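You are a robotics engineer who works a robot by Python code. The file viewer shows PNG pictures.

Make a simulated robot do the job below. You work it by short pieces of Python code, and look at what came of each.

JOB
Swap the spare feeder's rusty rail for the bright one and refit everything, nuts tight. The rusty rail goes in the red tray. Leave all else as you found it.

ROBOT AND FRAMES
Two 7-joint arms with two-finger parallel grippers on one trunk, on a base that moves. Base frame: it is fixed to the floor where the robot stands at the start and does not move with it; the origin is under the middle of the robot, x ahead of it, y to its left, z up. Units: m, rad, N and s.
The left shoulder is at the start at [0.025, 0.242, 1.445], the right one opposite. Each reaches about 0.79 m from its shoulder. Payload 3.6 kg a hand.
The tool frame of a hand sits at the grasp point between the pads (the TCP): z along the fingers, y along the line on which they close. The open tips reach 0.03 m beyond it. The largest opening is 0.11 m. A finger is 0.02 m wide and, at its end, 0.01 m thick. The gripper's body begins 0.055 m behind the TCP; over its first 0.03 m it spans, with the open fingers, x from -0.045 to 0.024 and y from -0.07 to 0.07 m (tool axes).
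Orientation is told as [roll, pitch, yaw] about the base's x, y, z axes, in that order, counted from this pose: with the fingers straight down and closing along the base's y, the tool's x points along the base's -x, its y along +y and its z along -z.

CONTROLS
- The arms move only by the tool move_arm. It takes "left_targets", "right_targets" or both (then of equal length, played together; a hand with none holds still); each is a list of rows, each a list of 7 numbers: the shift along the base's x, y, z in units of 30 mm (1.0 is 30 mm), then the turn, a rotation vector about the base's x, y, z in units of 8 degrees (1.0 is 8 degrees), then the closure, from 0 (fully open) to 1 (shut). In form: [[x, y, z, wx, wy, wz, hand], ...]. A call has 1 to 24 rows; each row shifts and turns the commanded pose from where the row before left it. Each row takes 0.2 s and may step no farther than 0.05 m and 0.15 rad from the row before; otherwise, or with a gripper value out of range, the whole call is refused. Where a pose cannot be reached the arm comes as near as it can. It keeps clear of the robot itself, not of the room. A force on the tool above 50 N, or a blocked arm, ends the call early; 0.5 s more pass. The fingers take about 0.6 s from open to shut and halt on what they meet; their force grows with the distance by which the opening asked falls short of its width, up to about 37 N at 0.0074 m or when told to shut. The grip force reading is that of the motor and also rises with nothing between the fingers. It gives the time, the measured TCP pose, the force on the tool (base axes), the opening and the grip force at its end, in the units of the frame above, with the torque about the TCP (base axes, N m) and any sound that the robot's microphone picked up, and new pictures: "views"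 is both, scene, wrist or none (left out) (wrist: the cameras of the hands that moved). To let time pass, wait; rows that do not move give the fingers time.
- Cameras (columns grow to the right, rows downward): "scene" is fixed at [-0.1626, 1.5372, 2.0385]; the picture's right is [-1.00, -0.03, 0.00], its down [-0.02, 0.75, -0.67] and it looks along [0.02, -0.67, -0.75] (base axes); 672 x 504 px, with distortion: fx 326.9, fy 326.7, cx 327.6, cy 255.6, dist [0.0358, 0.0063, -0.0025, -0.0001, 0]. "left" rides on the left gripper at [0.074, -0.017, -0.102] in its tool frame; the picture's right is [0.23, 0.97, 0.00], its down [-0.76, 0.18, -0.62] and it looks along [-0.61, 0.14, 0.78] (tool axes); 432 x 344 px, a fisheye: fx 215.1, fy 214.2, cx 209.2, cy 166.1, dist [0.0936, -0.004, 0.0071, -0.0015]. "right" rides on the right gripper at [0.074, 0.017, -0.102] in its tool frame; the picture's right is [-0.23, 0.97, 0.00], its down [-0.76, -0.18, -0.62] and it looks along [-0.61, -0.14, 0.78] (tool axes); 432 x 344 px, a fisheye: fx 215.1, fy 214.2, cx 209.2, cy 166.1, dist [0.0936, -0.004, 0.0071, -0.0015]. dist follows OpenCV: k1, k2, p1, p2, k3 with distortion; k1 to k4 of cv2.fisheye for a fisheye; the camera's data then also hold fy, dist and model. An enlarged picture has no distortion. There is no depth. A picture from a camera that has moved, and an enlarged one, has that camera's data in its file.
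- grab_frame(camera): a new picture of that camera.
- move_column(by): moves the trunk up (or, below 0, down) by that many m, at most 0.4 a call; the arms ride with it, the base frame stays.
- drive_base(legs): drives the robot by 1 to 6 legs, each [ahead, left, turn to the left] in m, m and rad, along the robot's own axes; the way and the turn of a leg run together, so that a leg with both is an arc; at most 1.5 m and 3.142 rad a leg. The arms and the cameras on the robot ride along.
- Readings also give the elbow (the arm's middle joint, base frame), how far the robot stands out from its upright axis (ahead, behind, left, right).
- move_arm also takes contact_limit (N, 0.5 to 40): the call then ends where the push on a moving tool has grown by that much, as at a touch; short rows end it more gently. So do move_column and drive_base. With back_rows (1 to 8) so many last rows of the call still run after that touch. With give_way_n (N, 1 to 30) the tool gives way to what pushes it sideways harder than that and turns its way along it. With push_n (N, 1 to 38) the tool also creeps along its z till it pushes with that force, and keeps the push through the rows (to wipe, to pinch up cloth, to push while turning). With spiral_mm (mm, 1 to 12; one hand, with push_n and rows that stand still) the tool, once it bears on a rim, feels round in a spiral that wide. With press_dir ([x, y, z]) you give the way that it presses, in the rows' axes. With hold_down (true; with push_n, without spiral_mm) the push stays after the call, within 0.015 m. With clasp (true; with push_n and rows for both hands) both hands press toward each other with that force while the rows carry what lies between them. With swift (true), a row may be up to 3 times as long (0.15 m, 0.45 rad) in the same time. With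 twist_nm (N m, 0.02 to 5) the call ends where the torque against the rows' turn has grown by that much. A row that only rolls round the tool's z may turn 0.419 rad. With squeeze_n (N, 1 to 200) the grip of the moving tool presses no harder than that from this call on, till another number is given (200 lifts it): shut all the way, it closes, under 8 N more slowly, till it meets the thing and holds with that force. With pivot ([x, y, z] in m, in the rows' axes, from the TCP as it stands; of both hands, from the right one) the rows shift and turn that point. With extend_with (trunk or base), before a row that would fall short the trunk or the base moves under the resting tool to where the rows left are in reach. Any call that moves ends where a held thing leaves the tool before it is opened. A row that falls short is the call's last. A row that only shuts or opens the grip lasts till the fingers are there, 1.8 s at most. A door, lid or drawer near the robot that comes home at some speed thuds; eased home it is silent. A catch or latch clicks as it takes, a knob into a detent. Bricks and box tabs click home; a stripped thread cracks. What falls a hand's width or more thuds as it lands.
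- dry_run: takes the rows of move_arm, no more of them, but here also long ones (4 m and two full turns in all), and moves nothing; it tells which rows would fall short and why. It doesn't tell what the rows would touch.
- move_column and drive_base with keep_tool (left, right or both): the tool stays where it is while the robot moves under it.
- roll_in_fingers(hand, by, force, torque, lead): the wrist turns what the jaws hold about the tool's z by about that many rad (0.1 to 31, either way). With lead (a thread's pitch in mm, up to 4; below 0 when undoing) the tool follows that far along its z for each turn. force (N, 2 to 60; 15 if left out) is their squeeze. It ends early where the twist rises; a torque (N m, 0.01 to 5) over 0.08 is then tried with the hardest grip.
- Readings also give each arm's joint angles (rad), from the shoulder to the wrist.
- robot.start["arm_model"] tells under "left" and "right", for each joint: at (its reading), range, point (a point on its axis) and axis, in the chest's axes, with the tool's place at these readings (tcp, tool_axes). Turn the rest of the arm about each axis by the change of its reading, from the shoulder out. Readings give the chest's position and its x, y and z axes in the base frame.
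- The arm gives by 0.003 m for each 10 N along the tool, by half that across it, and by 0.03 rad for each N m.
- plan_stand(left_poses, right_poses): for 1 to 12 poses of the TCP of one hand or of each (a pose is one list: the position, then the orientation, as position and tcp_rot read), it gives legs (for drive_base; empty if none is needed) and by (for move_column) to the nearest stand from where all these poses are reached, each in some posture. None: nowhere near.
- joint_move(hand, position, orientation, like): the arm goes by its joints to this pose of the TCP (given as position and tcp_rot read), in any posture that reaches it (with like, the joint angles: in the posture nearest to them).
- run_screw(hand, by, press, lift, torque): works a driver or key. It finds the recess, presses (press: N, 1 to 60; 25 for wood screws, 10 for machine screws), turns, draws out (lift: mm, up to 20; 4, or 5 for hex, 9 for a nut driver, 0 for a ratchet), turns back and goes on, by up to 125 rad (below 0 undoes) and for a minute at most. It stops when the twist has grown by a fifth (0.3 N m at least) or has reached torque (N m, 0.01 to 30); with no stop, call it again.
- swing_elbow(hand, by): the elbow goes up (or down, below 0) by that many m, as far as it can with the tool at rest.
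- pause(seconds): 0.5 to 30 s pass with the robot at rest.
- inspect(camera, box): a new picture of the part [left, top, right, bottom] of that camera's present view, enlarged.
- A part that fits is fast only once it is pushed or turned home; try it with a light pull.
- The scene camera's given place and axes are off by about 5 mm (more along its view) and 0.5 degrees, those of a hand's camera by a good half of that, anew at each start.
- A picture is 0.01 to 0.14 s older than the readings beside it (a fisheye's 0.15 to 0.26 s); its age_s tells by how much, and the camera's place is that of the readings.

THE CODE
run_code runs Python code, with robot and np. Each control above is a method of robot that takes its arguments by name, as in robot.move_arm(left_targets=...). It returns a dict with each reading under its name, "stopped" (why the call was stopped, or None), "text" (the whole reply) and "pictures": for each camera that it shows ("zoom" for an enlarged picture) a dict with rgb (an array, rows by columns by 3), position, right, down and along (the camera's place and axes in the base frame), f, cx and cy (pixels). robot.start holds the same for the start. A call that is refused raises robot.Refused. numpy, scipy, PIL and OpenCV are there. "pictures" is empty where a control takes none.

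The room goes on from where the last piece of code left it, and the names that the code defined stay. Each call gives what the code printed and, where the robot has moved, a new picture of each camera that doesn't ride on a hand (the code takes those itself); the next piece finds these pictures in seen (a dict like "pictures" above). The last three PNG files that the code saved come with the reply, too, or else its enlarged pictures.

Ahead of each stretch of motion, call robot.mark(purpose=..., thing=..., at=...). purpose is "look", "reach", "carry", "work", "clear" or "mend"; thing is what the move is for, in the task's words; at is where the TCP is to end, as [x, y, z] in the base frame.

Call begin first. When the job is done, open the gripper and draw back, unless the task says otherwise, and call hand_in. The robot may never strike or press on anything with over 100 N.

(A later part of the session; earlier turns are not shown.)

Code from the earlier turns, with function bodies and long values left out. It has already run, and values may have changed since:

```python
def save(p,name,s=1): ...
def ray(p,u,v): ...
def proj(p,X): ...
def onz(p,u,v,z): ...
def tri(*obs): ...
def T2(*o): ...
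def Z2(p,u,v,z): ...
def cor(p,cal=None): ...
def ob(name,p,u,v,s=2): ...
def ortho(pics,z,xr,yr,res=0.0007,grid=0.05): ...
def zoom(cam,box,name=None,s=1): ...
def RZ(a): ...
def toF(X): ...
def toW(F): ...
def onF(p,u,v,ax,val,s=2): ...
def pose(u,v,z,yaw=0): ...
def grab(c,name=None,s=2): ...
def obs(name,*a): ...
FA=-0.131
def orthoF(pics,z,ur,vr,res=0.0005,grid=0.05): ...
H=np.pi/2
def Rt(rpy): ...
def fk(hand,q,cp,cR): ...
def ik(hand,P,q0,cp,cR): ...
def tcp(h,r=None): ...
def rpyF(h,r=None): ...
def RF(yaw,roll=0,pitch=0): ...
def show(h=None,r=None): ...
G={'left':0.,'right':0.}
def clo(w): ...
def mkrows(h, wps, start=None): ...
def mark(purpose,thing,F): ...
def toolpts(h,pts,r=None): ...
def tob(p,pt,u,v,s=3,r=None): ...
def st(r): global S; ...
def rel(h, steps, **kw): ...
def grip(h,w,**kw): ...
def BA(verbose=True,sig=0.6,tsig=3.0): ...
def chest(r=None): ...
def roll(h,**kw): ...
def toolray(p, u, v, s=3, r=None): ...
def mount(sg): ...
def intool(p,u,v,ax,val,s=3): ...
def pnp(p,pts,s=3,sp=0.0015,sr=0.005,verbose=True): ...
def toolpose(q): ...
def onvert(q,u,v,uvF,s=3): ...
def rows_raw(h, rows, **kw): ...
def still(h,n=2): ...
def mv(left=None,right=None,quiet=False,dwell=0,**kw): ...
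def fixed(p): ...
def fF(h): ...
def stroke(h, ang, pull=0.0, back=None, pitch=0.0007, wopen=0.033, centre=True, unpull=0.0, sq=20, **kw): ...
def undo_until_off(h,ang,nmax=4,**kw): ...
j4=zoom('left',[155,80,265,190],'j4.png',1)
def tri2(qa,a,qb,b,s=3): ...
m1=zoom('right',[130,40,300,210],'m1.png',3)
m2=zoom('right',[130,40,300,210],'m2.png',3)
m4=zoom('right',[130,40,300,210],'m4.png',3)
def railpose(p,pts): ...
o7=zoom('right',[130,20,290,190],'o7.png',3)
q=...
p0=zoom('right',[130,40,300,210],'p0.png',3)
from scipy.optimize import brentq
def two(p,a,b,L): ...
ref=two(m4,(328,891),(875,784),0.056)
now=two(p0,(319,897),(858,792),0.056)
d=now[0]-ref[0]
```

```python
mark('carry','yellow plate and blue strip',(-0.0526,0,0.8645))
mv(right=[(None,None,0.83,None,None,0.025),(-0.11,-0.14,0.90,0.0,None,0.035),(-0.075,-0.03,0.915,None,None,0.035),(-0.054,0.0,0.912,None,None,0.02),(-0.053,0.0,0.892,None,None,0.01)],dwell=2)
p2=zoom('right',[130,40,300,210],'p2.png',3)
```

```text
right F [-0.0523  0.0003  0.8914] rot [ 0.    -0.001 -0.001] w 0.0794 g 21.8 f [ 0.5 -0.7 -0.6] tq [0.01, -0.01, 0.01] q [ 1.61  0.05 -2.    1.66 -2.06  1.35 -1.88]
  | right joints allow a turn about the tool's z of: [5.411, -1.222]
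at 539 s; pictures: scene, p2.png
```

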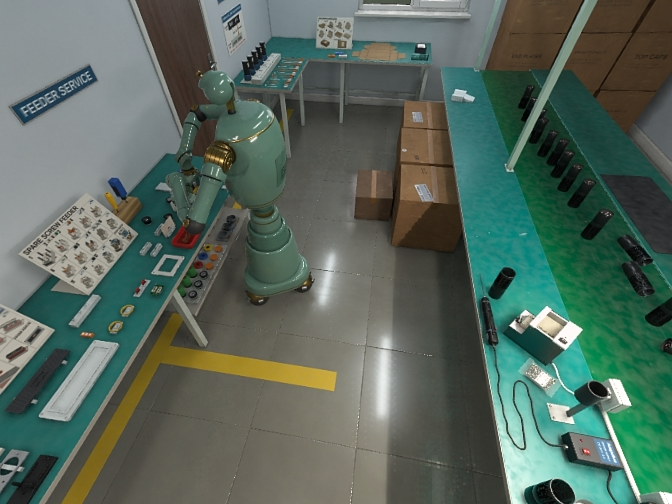

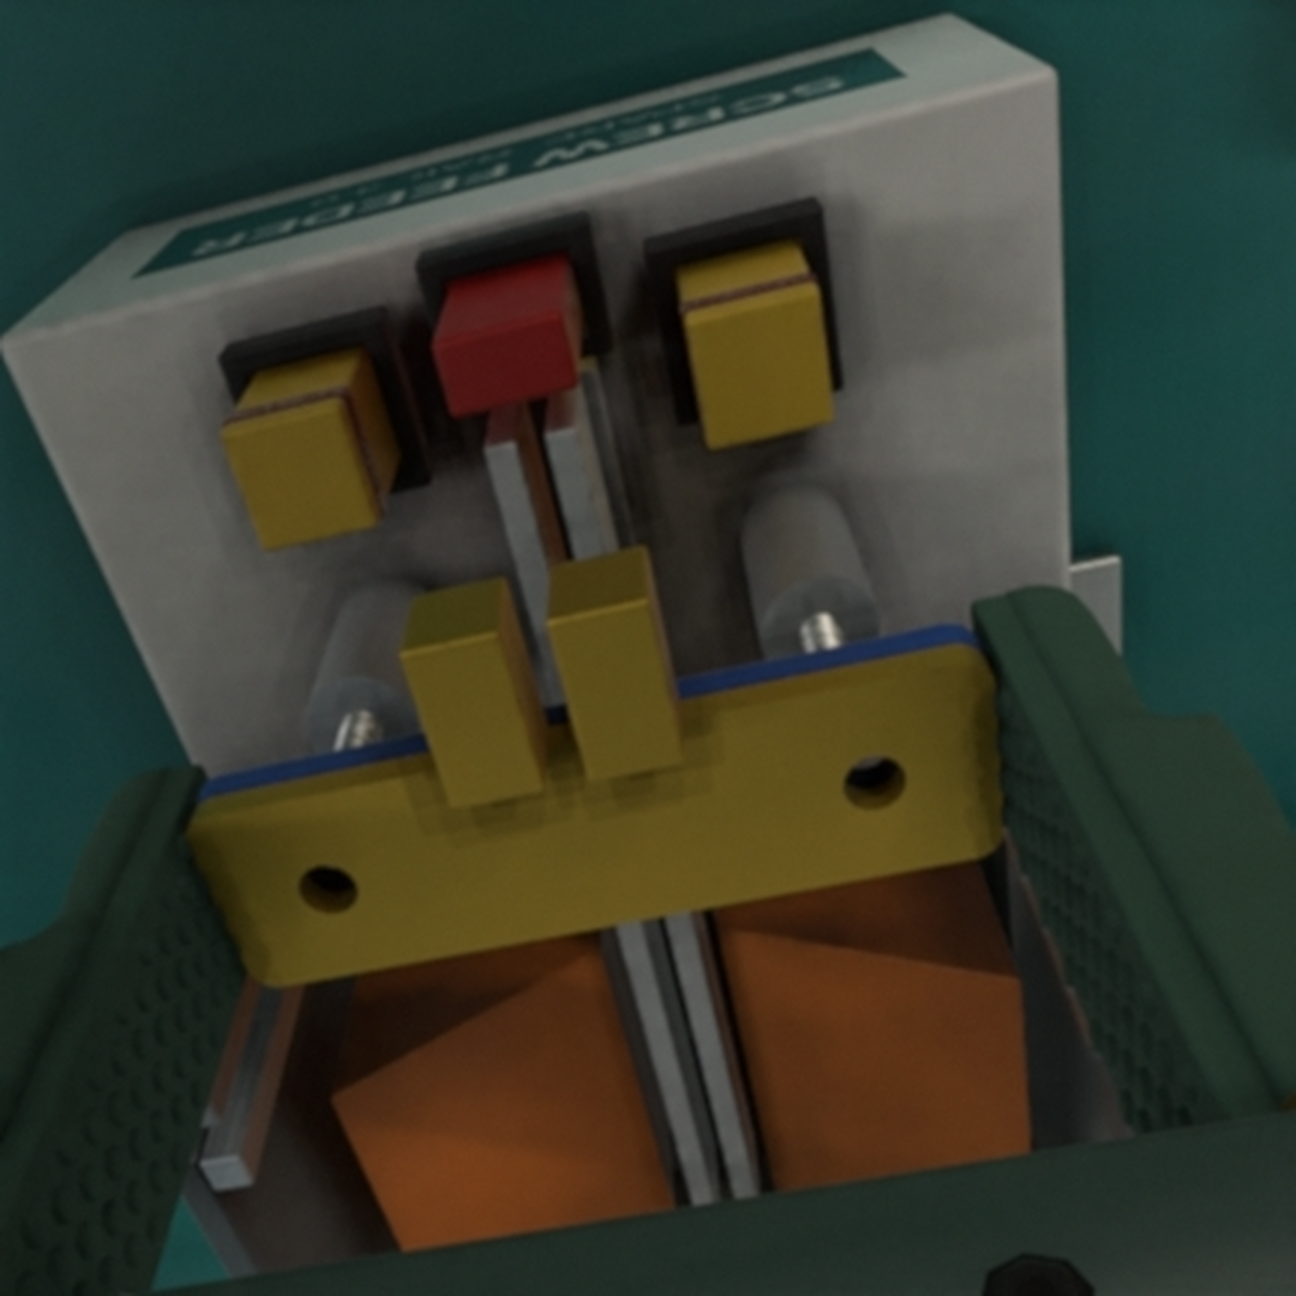

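```python
def holes(p,pts,hs):
    q=pnp(p,pts); t,e=toolpose(q); print('tool',t,e)
    print('holes',[np.round(onF(q,*pt,2,t[2]-0.0168,3),4) for pt in hs]); return q
q=holes(m2,[('bt2',1055,57),('bb2',946,5),('bb',118,226),('redFR',424,333),((-0.0526,0.0278,0.8395),816,616),((-0.0526,-0.028,0.8395),355,722)],[(328,891),(875,784)])
q=holes(p2,[('bt2',1058,70),('bb2',950,13),('bb',128,232),('bt',0,344),('redFR',433,343),((-0.0526,0.0278,0.8395),820,623),((-0.0526,-0.028,0.8395),363,726)],[(328,889),(875,782)])
q=holes(m1,[('sR',298,962),('sL',886,852),('bt2',1129,96),('bb2',992,26),('bb',80,269),('redFR',408,418)],[(328,891),(875,784)])
```

```text
pnp res [1.7 0.9 0.5 1.2 2.5 1.1] d [-1.4  3.6 -2.   0.1  0.2 -0.5]
tool [-0.0516  0.0006  0.8907] [0.0012 0.0012 0.0014]
holes [array([-0.0512, -0.027 ,  0.8739]), array([-0.0513,  0.0292,  0.8739])]
pnp res [2.  0.8 0.9 1.2 0.7 2.4 1. ] d [-0.3  1.1  0.9  0.5 -0.6  0. ]
tool [-0.0533  0.0004  0.8918] [-0.0013 -0.0012  0.0005]
holes [array([-0.053 , -0.0272,  0.875 ]), array([-0.0531,  0.0289,  0.875 ])]
pnp res [1.1 0.8 1.2 1.4 0.7 0.8] d [-2.2  2.6 -3.1 -0.6  0.6 -0.2]
tool [-0.0525  0.0001  0.8649] [-0.0028 -0.0006  0.0009]
holes [array([-0.052 , -0.0276,  0.8481]), array([-0.0522,  0.0286,  0.8481])]
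at 539 s; pictures: none, as the robot has not moved
```

```python
rows_raw('right',[(0.0007,-0.0009,-0.003,0,0,0,1),(0,0,-0.002,0,0,0,1),(0,0,-0.002,0,0,0,1),(0,0,-0.002,0,0,0,1)]+[(0,0,-0.003,0,0,0,1)]*8,contact_limit=3)
p3=zoom('right',[130,40,300,210],'p3.png',3)
```

```text
right F [-0.0531  0.0008  0.865 ] rot [ 0.    -0.001 -0.001] w 0.0794 g 22.0 f [ 0.3 -0.1 -1.1] tq [0.0, -0.02, -0.01] q [ 1.56  0.04 -2.03  1.61 -2.09  1.31 -1.88]
STOPPED stopped in row 12 (right hand): the force on the tool changed by as much as was asked; the commanded pose now lies on the row's line, as far along as the tool got
  | right joints allow a turn about the tool's z of: [5.411, -1.222]
  | stopped in row 12 (right hand): the force on the tool changed by as much as was asked; the commanded pose now lies on the row's line, as far along as the tool got
at 542 s; pictures: scene, p3.png
```

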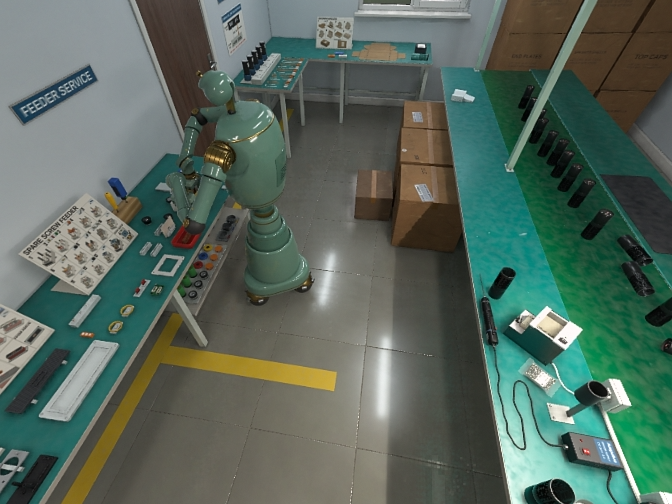

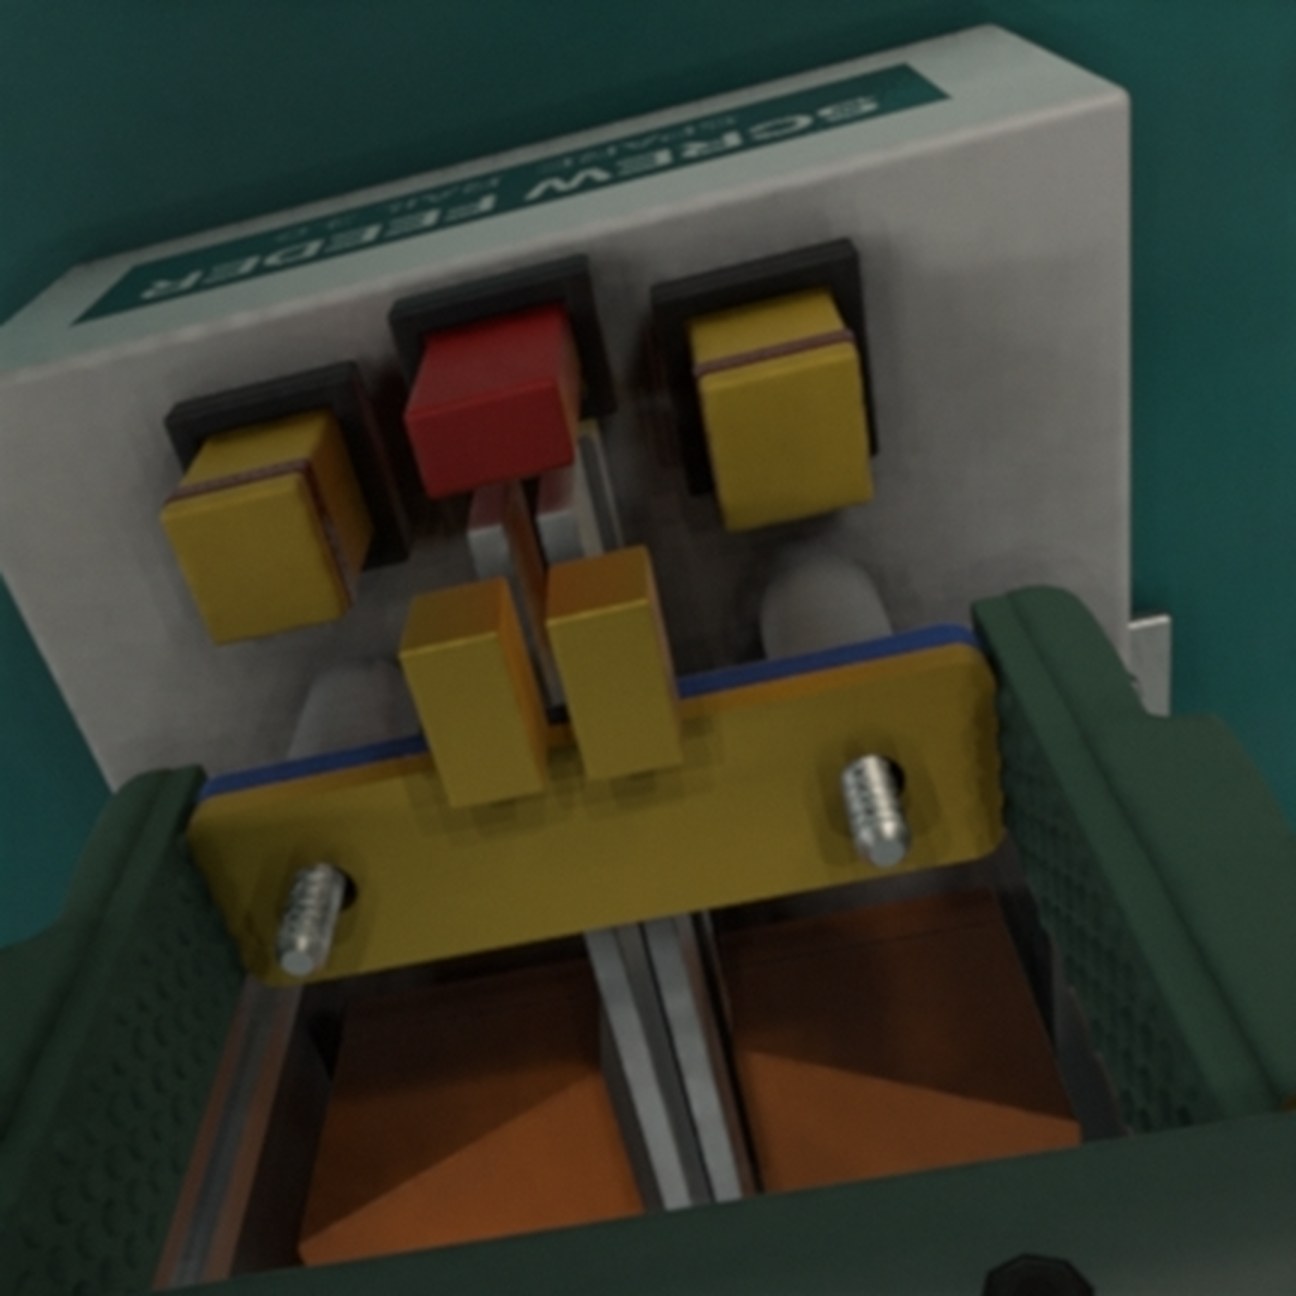

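```python
mark('clear','yellow plate and blue strip',(-0.06,0,0.92))
grip('right',0.096)
mark('reach','front thumb nuts',(-0.049,-0.2475,0.787))
mv(right=[(-0.056,0.0,0.925,None,None,0.03),(-0.07,-0.12,0.925,None,0.06,0.04),(-0.049,-0.2475,0.84,0.0,0.036,0.04),(-0.049,-0.2475,0.805,None,None,0.018)],
   left=[(-0.104,0.135,0.86,-H,0.036,0.015),(-0.104,0.1255,0.805,None,None,0.01)],dwell=2)
BR=[160,80,270,190]; BL=[155,80,265,190]
r0=zoom('right',BR,'r0.png',3); l0=zoom('left',BL,'l0.png',3)
```

```text
right F [-0.0533 -0.0008  0.8659] rot [-0.001 -0.001 -0.001] w 0.0964 g 0.0 f [-0.1 -0.   0. ] tq [0.02, 0.0, -0.04] q [ 1.56  0.04 -2.04  1.61 -2.09  1.31 -1.87]
  | right joints allow a turn about the tool's z of: [5.411, -1.222]
left F [-0.1029  0.1239  0.8054] rot [ 0.     0.008 -1.573] w 0.0358 g 0.1 f [ 0.4 -0.   1. ] tq [-0.02, -0.01, -0.02] q [ 0.33  0.5  -0.81  2.01  1.3  -2.22  0.14]
right F [-0.049  -0.246   0.8032] rot [-0.003  0.004  0.003] w 0.0364 g 0.1 f [-0.3  0.4  0. ] tq [0.0, -0.01, 0.02] q [ 1.51  0.7  -2.2   1.85 -2.25  1.08 -2.11]
  | left joints allow a turn about the tool's z of: [3.142, -2.967]
  | right joints allow a turn about the tool's z of: [5.76, -1.047]
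at 546 s; pictures: scene, r0.png, l0.png
```

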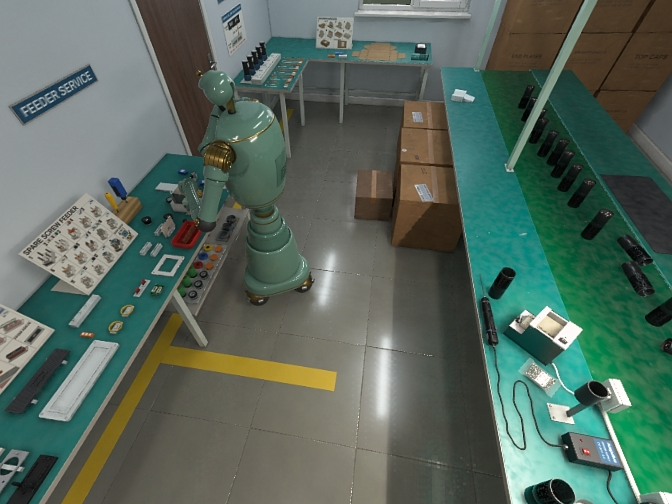

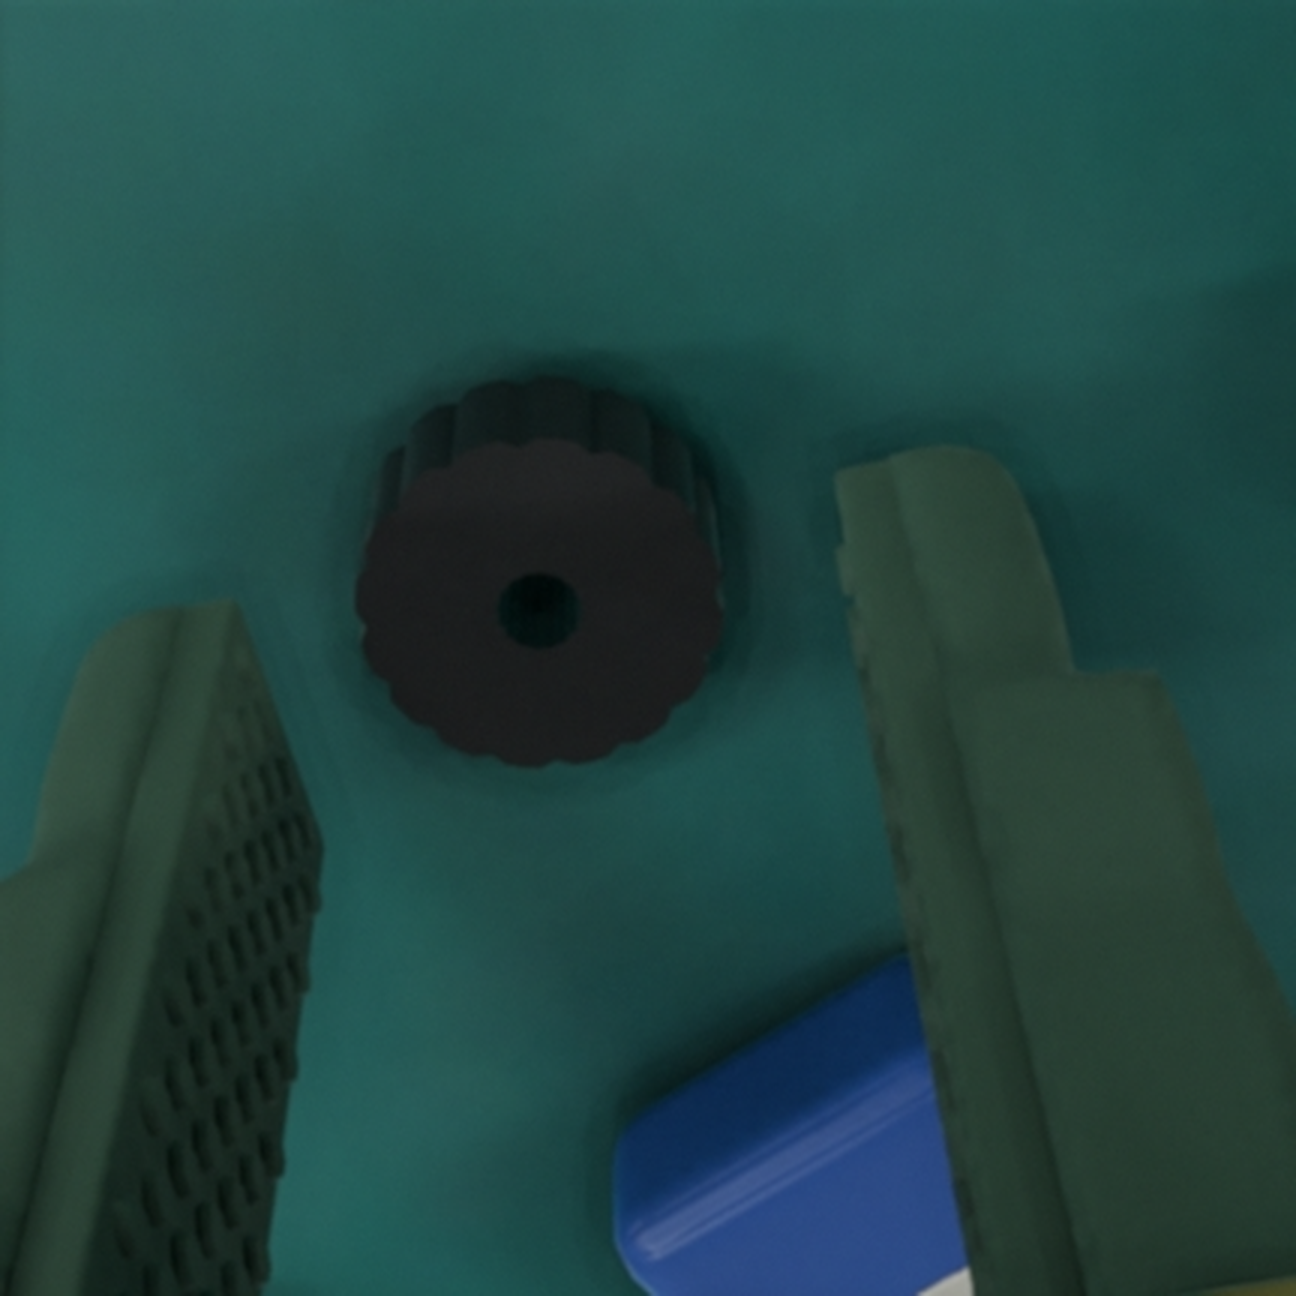

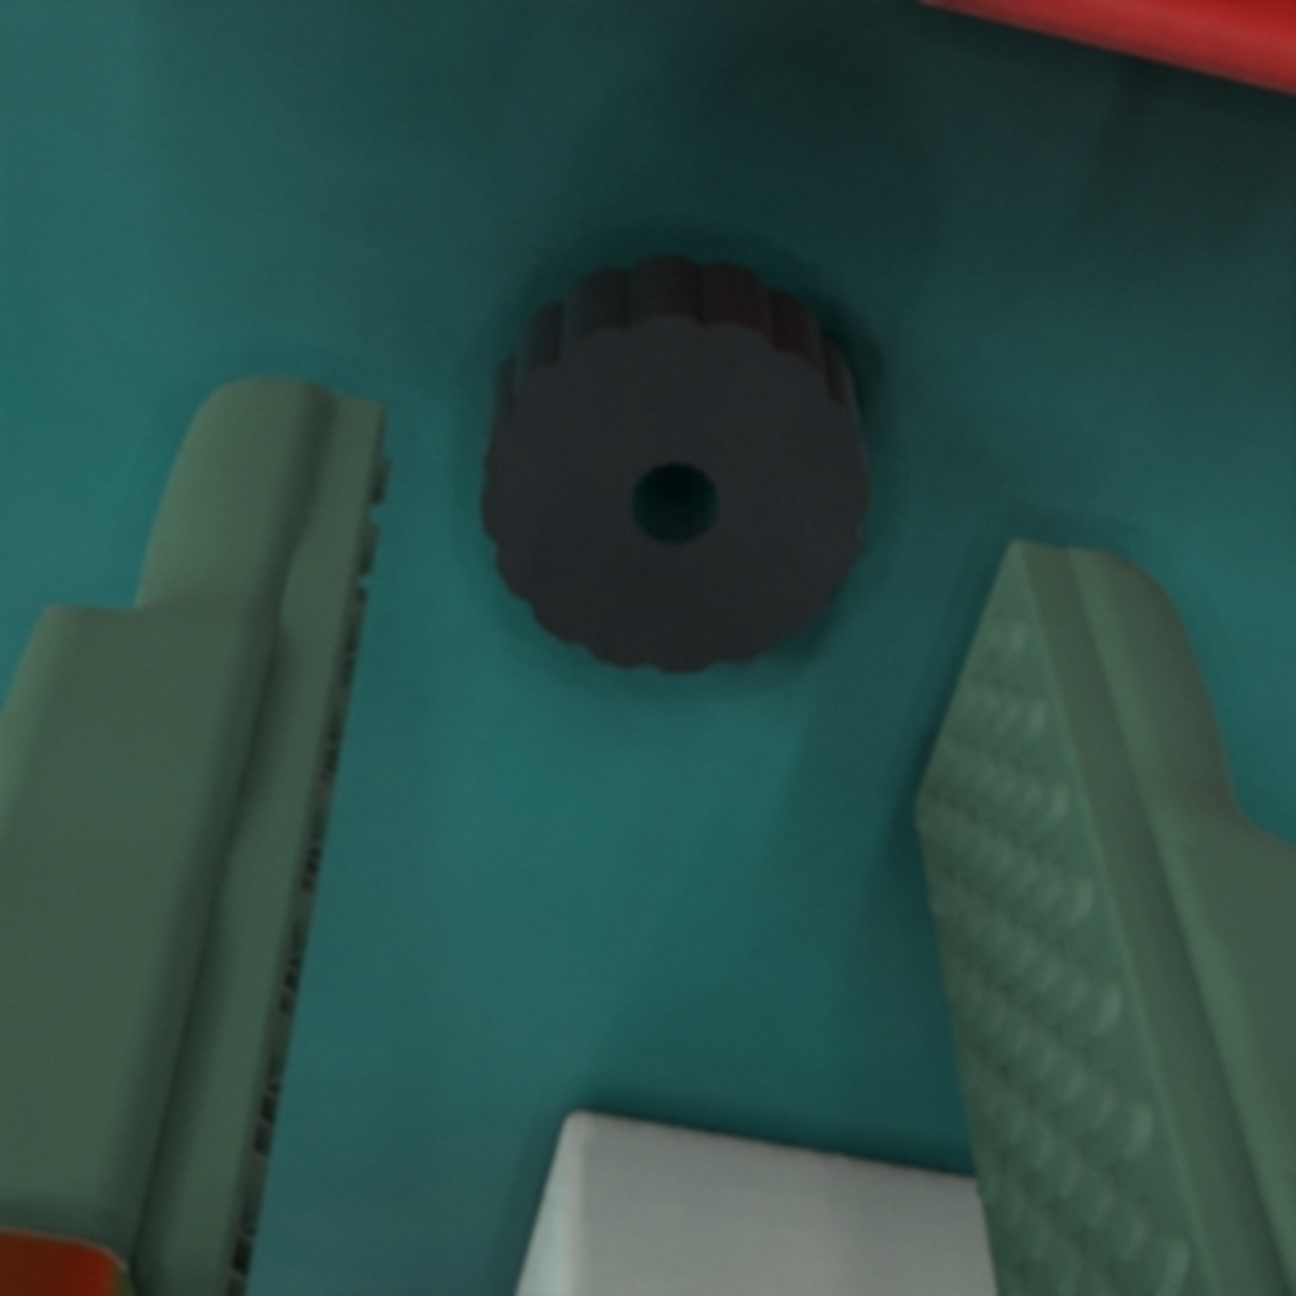

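```python
def tool2F(h,d):
    return tcp(h)[1]@np.array(d) if False else None
p,R=tcp('right'); print(R); print(RF(0.0))
print(two(r0,(356,600),(723,615),0.0245),two(l0,(481,497),(871,497),0.0245))
print(np.round(intool(r0,539,611,2,0.8032-0.7634),4),np.round(intool(l0,675,503,2,0.8054-0.7634),4))
print(np.round(onF(r0,539,611,2,0.7634,3),4),np.round(onF(l0,675,503,2,0.7634,3),4))
print(np.round(intool(j4,226,229,2,0.7866-0.7634,1),4))
```

```text
[[-0.9918  0.1276 -0.0044]
 [ 0.1276  0.9918 -0.0025]
 [ 0.004  -0.003  -1.    ]]
[[-0.9914  0.1306  0.    ]
 [ 0.1306  0.9914  0.    ]
 [ 0.      0.     -1.    ]]
(array([ 0.001 , -0.0011,  0.0376]), -0.2694) (array([0.0039, 0.    , 0.0392]), 0.2269)
[-0.0004 -0.0016  0.0398] [0.0021 0.0004 0.042 ]
[-0.0474 -0.2459  0.7634] [-0.1054  0.1257  0.7634]
[-0.0003  0.001   0.0232]
at 546 s; pictures: none, as the robot has not moved
```

```python
def rows2(L,Rr,**kw):
    cv=lambda rows:[[float(x) for x in np.r_[RZ(FA)@np.array(r[:3],float)/0.03,RZ(FA)@np.array(r[3:6],float)/np.radians(8),r[6]]] for r in rows]
    st(robot.move_arm(left_targets=cv(L),right_targets=cv(Rr),**kw)); G['left']=L[-1][6]; G['right']=Rr[-1][6]; show()
o=clo(0.034)
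rows2([(-0.0001,0.0021,-0.007,0,-0.006,0,o),(0,0,-0.007,0,0,0,o),(0,0,-0.0048,0,0,0,o),(0,0,0,0,0,0,o),(0,0,0,0,0,0,1),(0,0,0,0,0,0,1),(0,0,0,0,0,0,1)],
      [(0.0004,-0.0021,-0.006,0.002,-0.003,0,o),(0,0,-0.006,0,0,0,o),(0,0,-0.0048,0,0,0,o),(0,0,0,0,0,0,o),(0,0,0,0,0,0,1),(0,0,0,0,0,0,1),(0,0,0,0,0,0,1)],squeeze_n=15)
r1=zoom('right',BR,'r1.png',3); l1=zoom('left',BL,'l1.png',3)
```

```text
left F [-0.1037  0.1264  0.7857] rot [ 0.002  0.    -1.571] w 0.0241 g 14.3 f [-0.2 -0.4 -0.3] tq [0.02, 0.0, 0.03] q [ 0.31  0.5  -0.82  1.96  1.22 -2.11  0.05]
right F [-0.0476 -0.2495  0.7876] rot [ 0.002 -0.002  0.005] w 0.0241 g 13.8 f [-0.4  0.1  0.4] tq [0.0, 0.05, -0.01] q [ 1.47  0.69 -2.2   1.81 -2.26  1.04 -2.11]
  | left joints allow a turn about the tool's z of: [3.142, -2.618]
  | right joints allow a turn about the tool's z of: [5.76, -1.047]
at 548 s; pictures: scene, r1.png, l1.png
```

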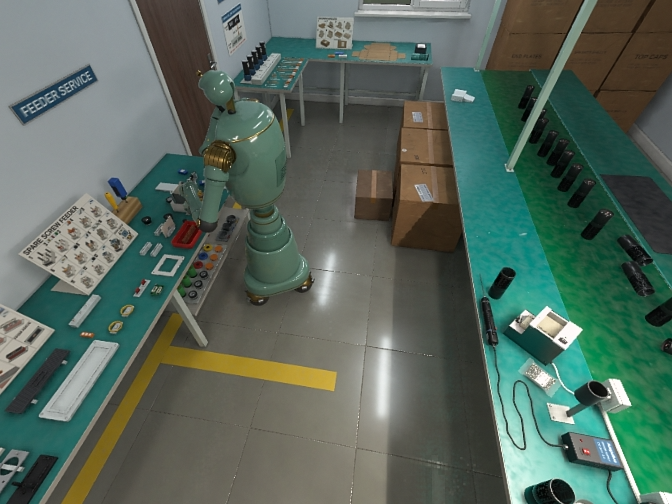

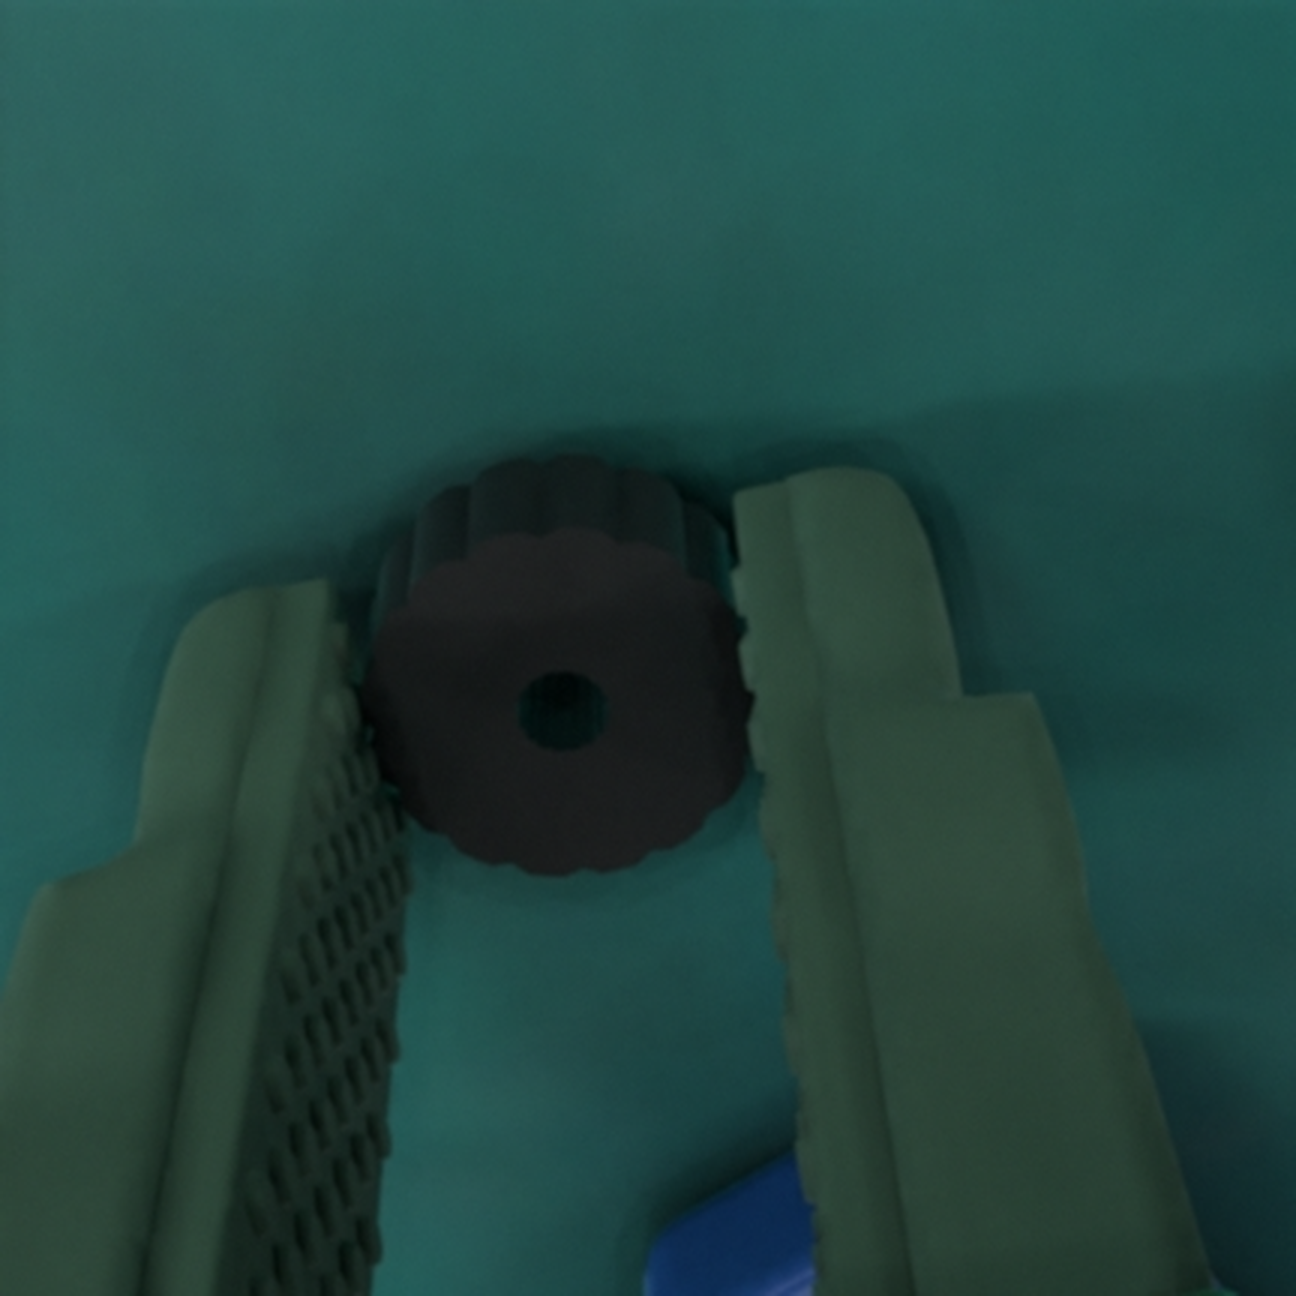

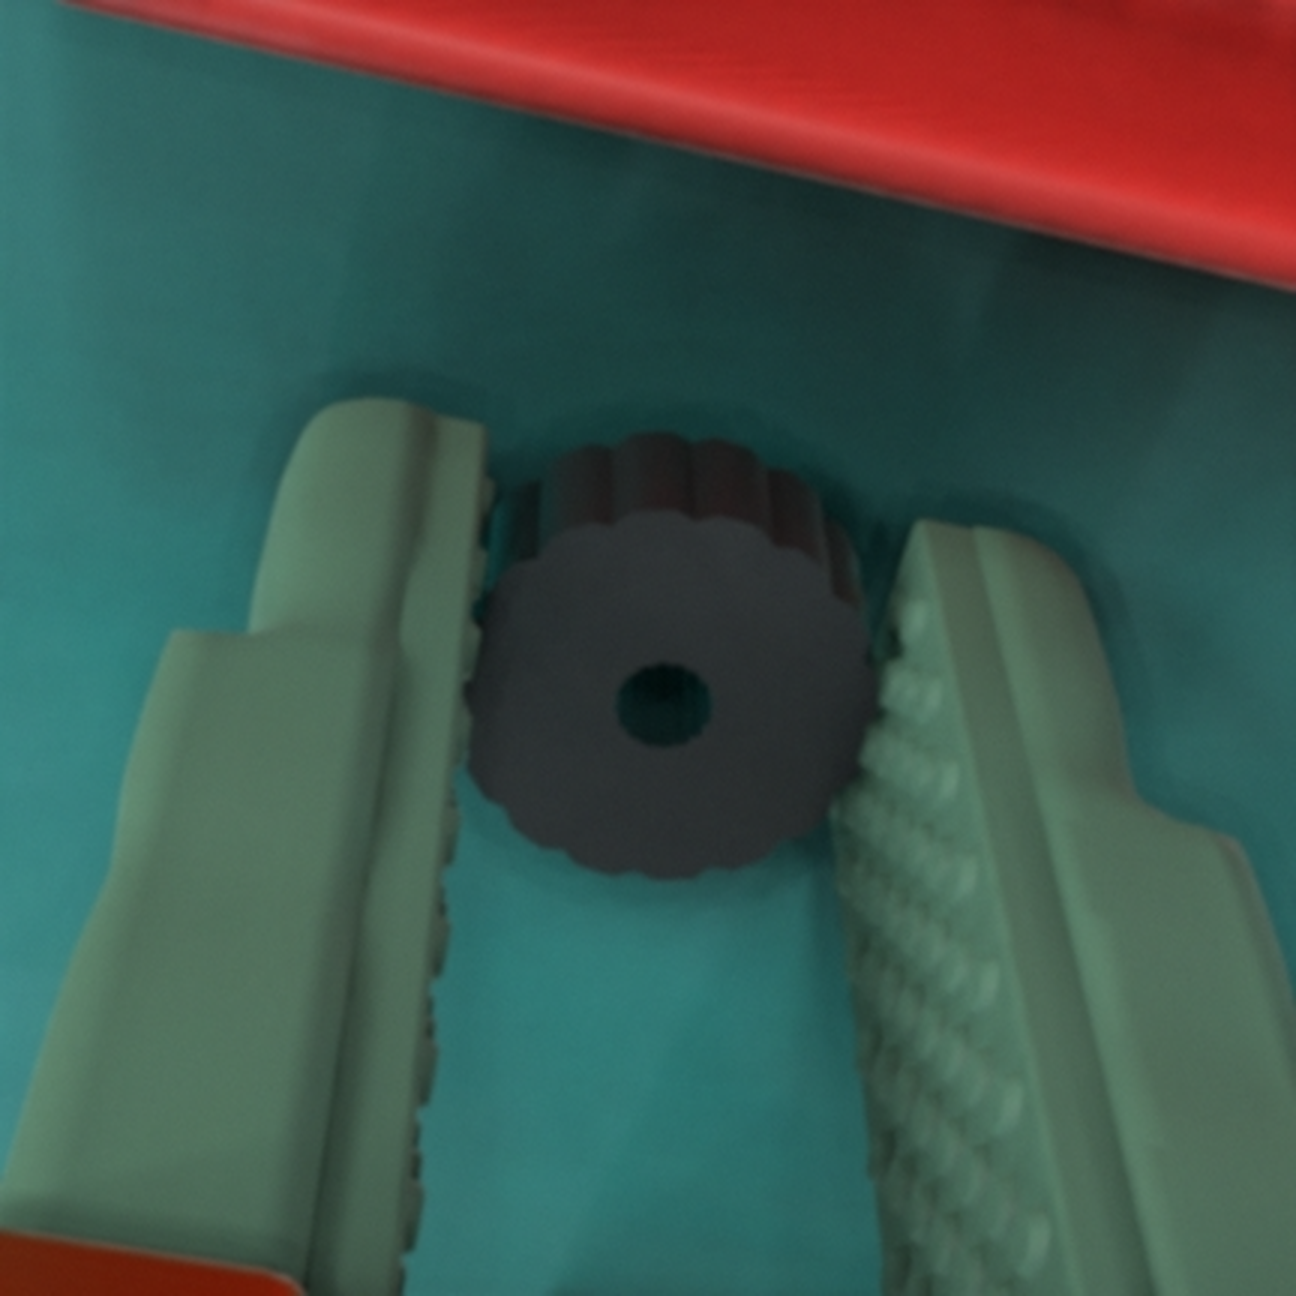

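```python
NR=intool(r1,563,711,2,0.0235); NL=intool(l1,664,705,2,0.0228); print(NR,NL)
mark('carry','left front thumb nut',(-0.0527,0.0278,0.887))
mv(left=[(None,None,0.84,None,None,0.025),(-0.095,0.10,0.905,None,None,0.035),(-0.07,0.04,0.918,-1.40,None,0.03),(-0.0535,0.0278,0.915,-1.38,None,0.015),(-0.0527,0.0278,0.903,None,None,0.007)],
   right=[(None,None,0.83,None,None,0.02),(-0.06,-0.22,0.93,0.0,None,0.02)],dwell=2)
l2=zoom('left',[110,30,310,200],'l2.png',3)
r2_=zoom('right',[345,45,432,132],'r2_.png',3)
```

```text
[0.0012 0.0005 0.0235] [-0.0014  0.0004  0.0228]
left F [-0.0539  0.0281  0.903 ] rot [ 0.001  0.002 -1.38 ] w 0.0241 g 14.4 f [-0.6 -0.3  0.3] tq [-0.01, 0.0, 0.0] q [ 0.84  0.32 -1.09  1.91  1.78 -2.44  0.82]
right F [-0.0601 -0.2212  0.9282] rot [ 0.003 -0.003 -0.004] w 0.0241 g 13.6 f [ 0.3  0.2 -0.2] tq [-0.03, -0.01, 0.0] q [ 1.8   0.76 -2.14  2.14 -2.14  1.32 -2.11]
  | left joints allow a turn about the tool's z of: [3.84, -2.269]
  | right joints allow a turn about the tool's z of: [5.76, -1.047]
at 551 s; pictures: scene, l2.png, r2_.png
```

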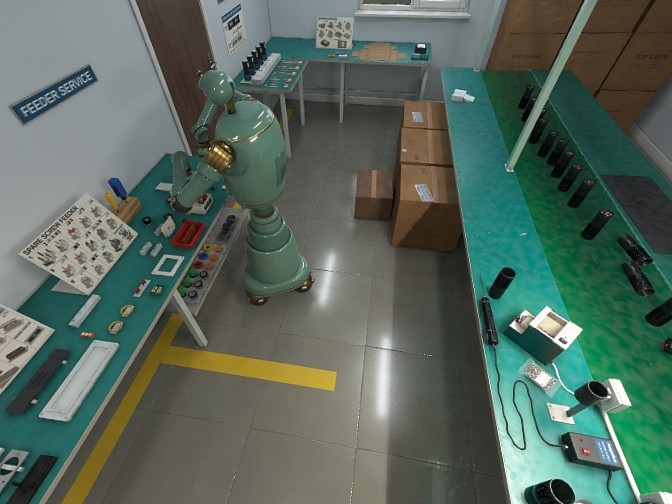

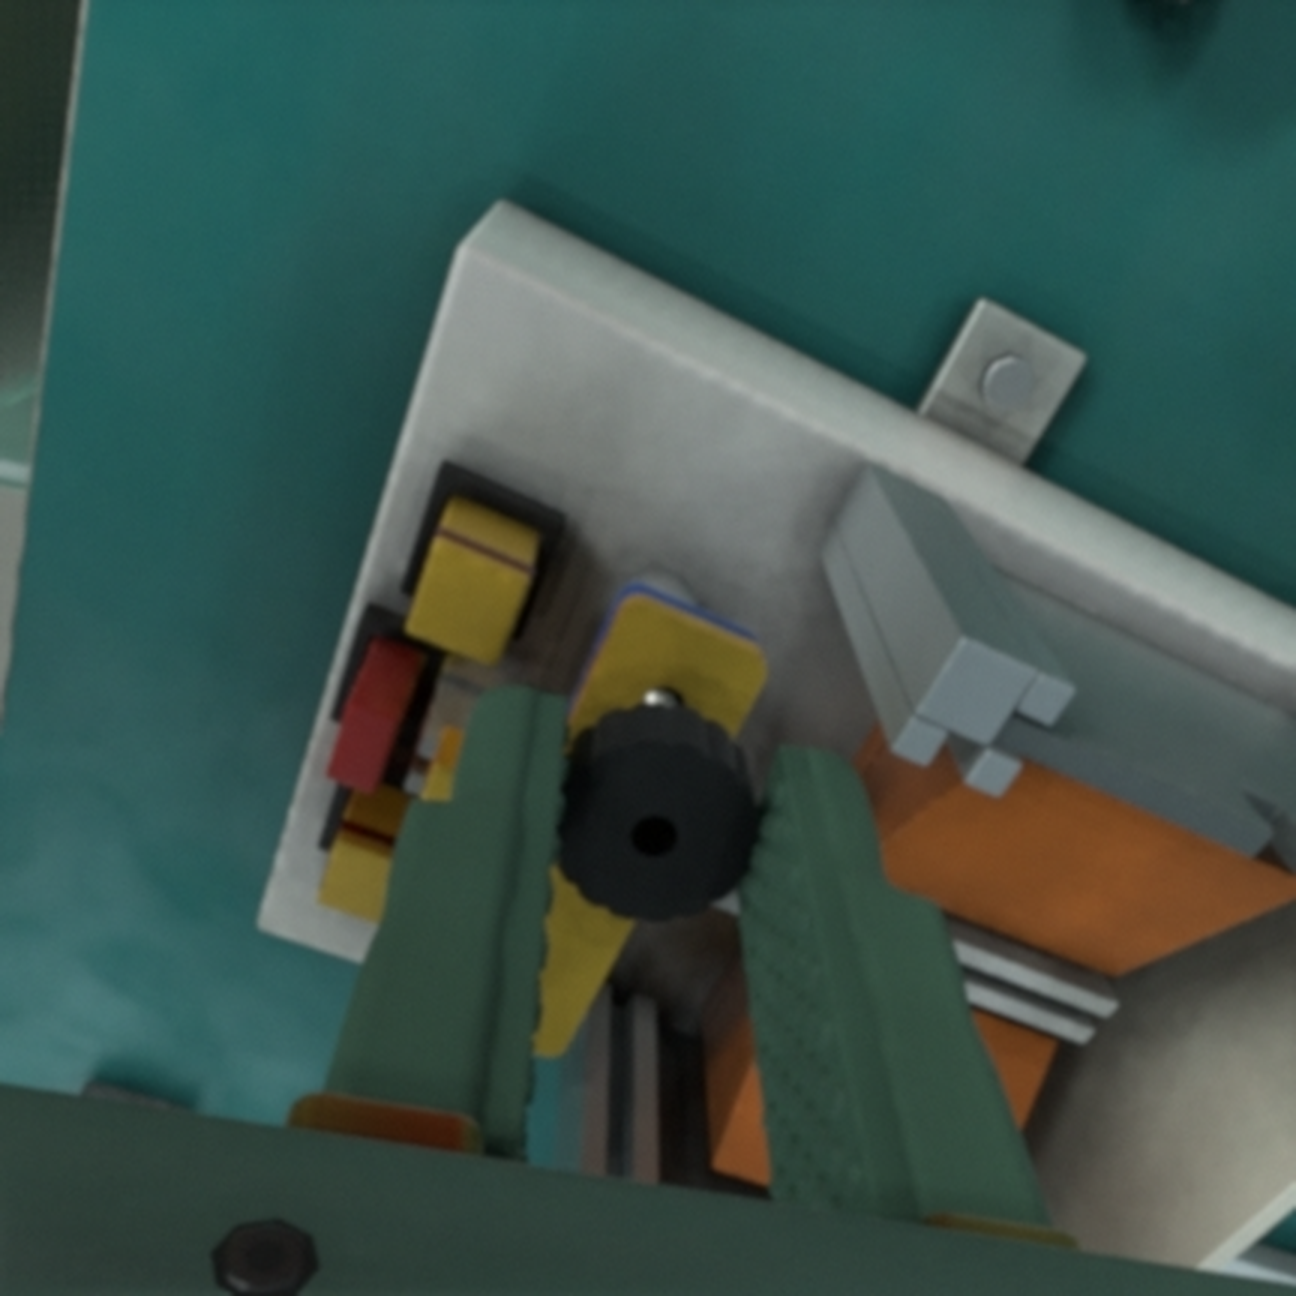

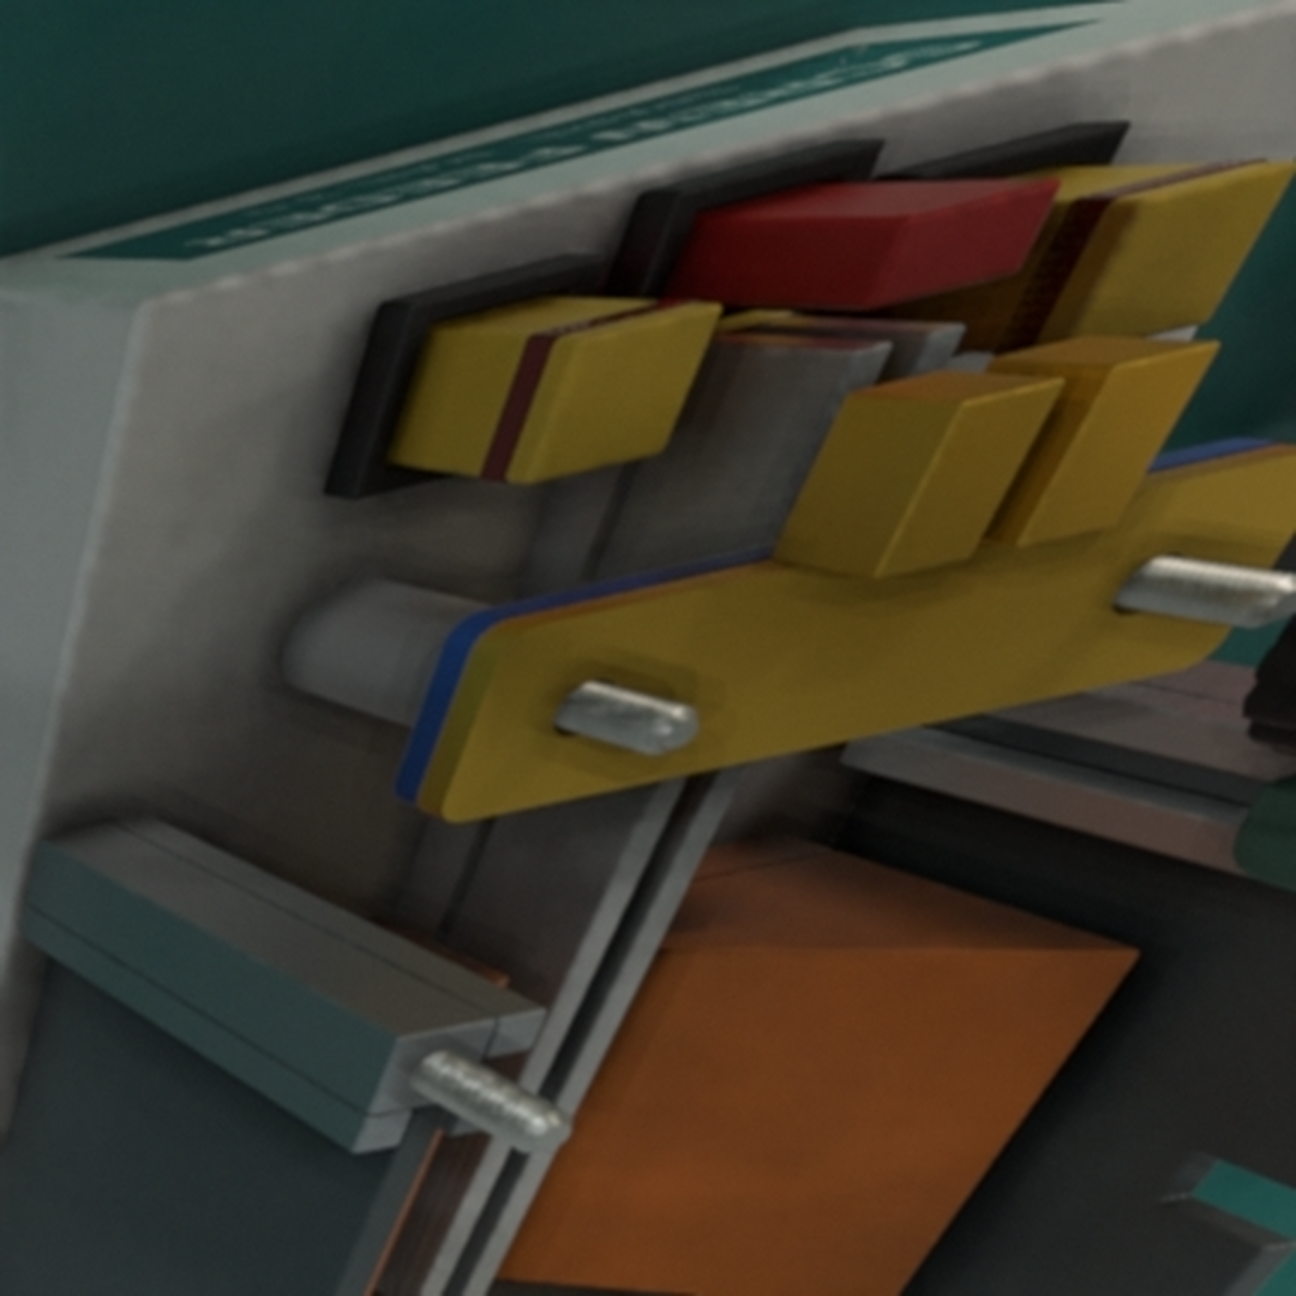

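```python
def nutpos(p,pts,hole,zt):
    q=pnp(p,pts); t,e=toolpose(q); print('tool',t,e)
    c=onF(q,*hole,2,t[2]-zt,3); print('nut top',np.round(c,4)); return q,c
q,c=nutpos(l2,[('bt2',459,246),('bb2',502,200),('bt',258,927),('tabL',1009,384),('pFLo',963,638),('pFLi',892,749),('pFLg',999,796),('redFR',327,777)],(654,835),0.0228)
print('stud base edge',np.round(onF(q,658,690,2,0.8472,3),4), 'proj',proj(cor(q),np.array([toW((-0.0527,0.0278,0.8472))]))*3+1)
l3=zoom('left',[185,105,245,165],'l3.png',3)
```

```text
pnp res [1.8 0.6 1.8 0.5 3.3 4.  8.7 0.5] d [ 4.9 -2.9  0.7 -0.4 -0.8  2.7]
tool [-0.0537  0.027   0.9012] [-0.0006  0.005  -1.3848]
nut top [-0.0533  0.0259  0.8784]
stud base edge [-0.0543  0.0302  0.8472] proj [[661.44   709.2307]]
at 551 s; pictures: l3.png
```

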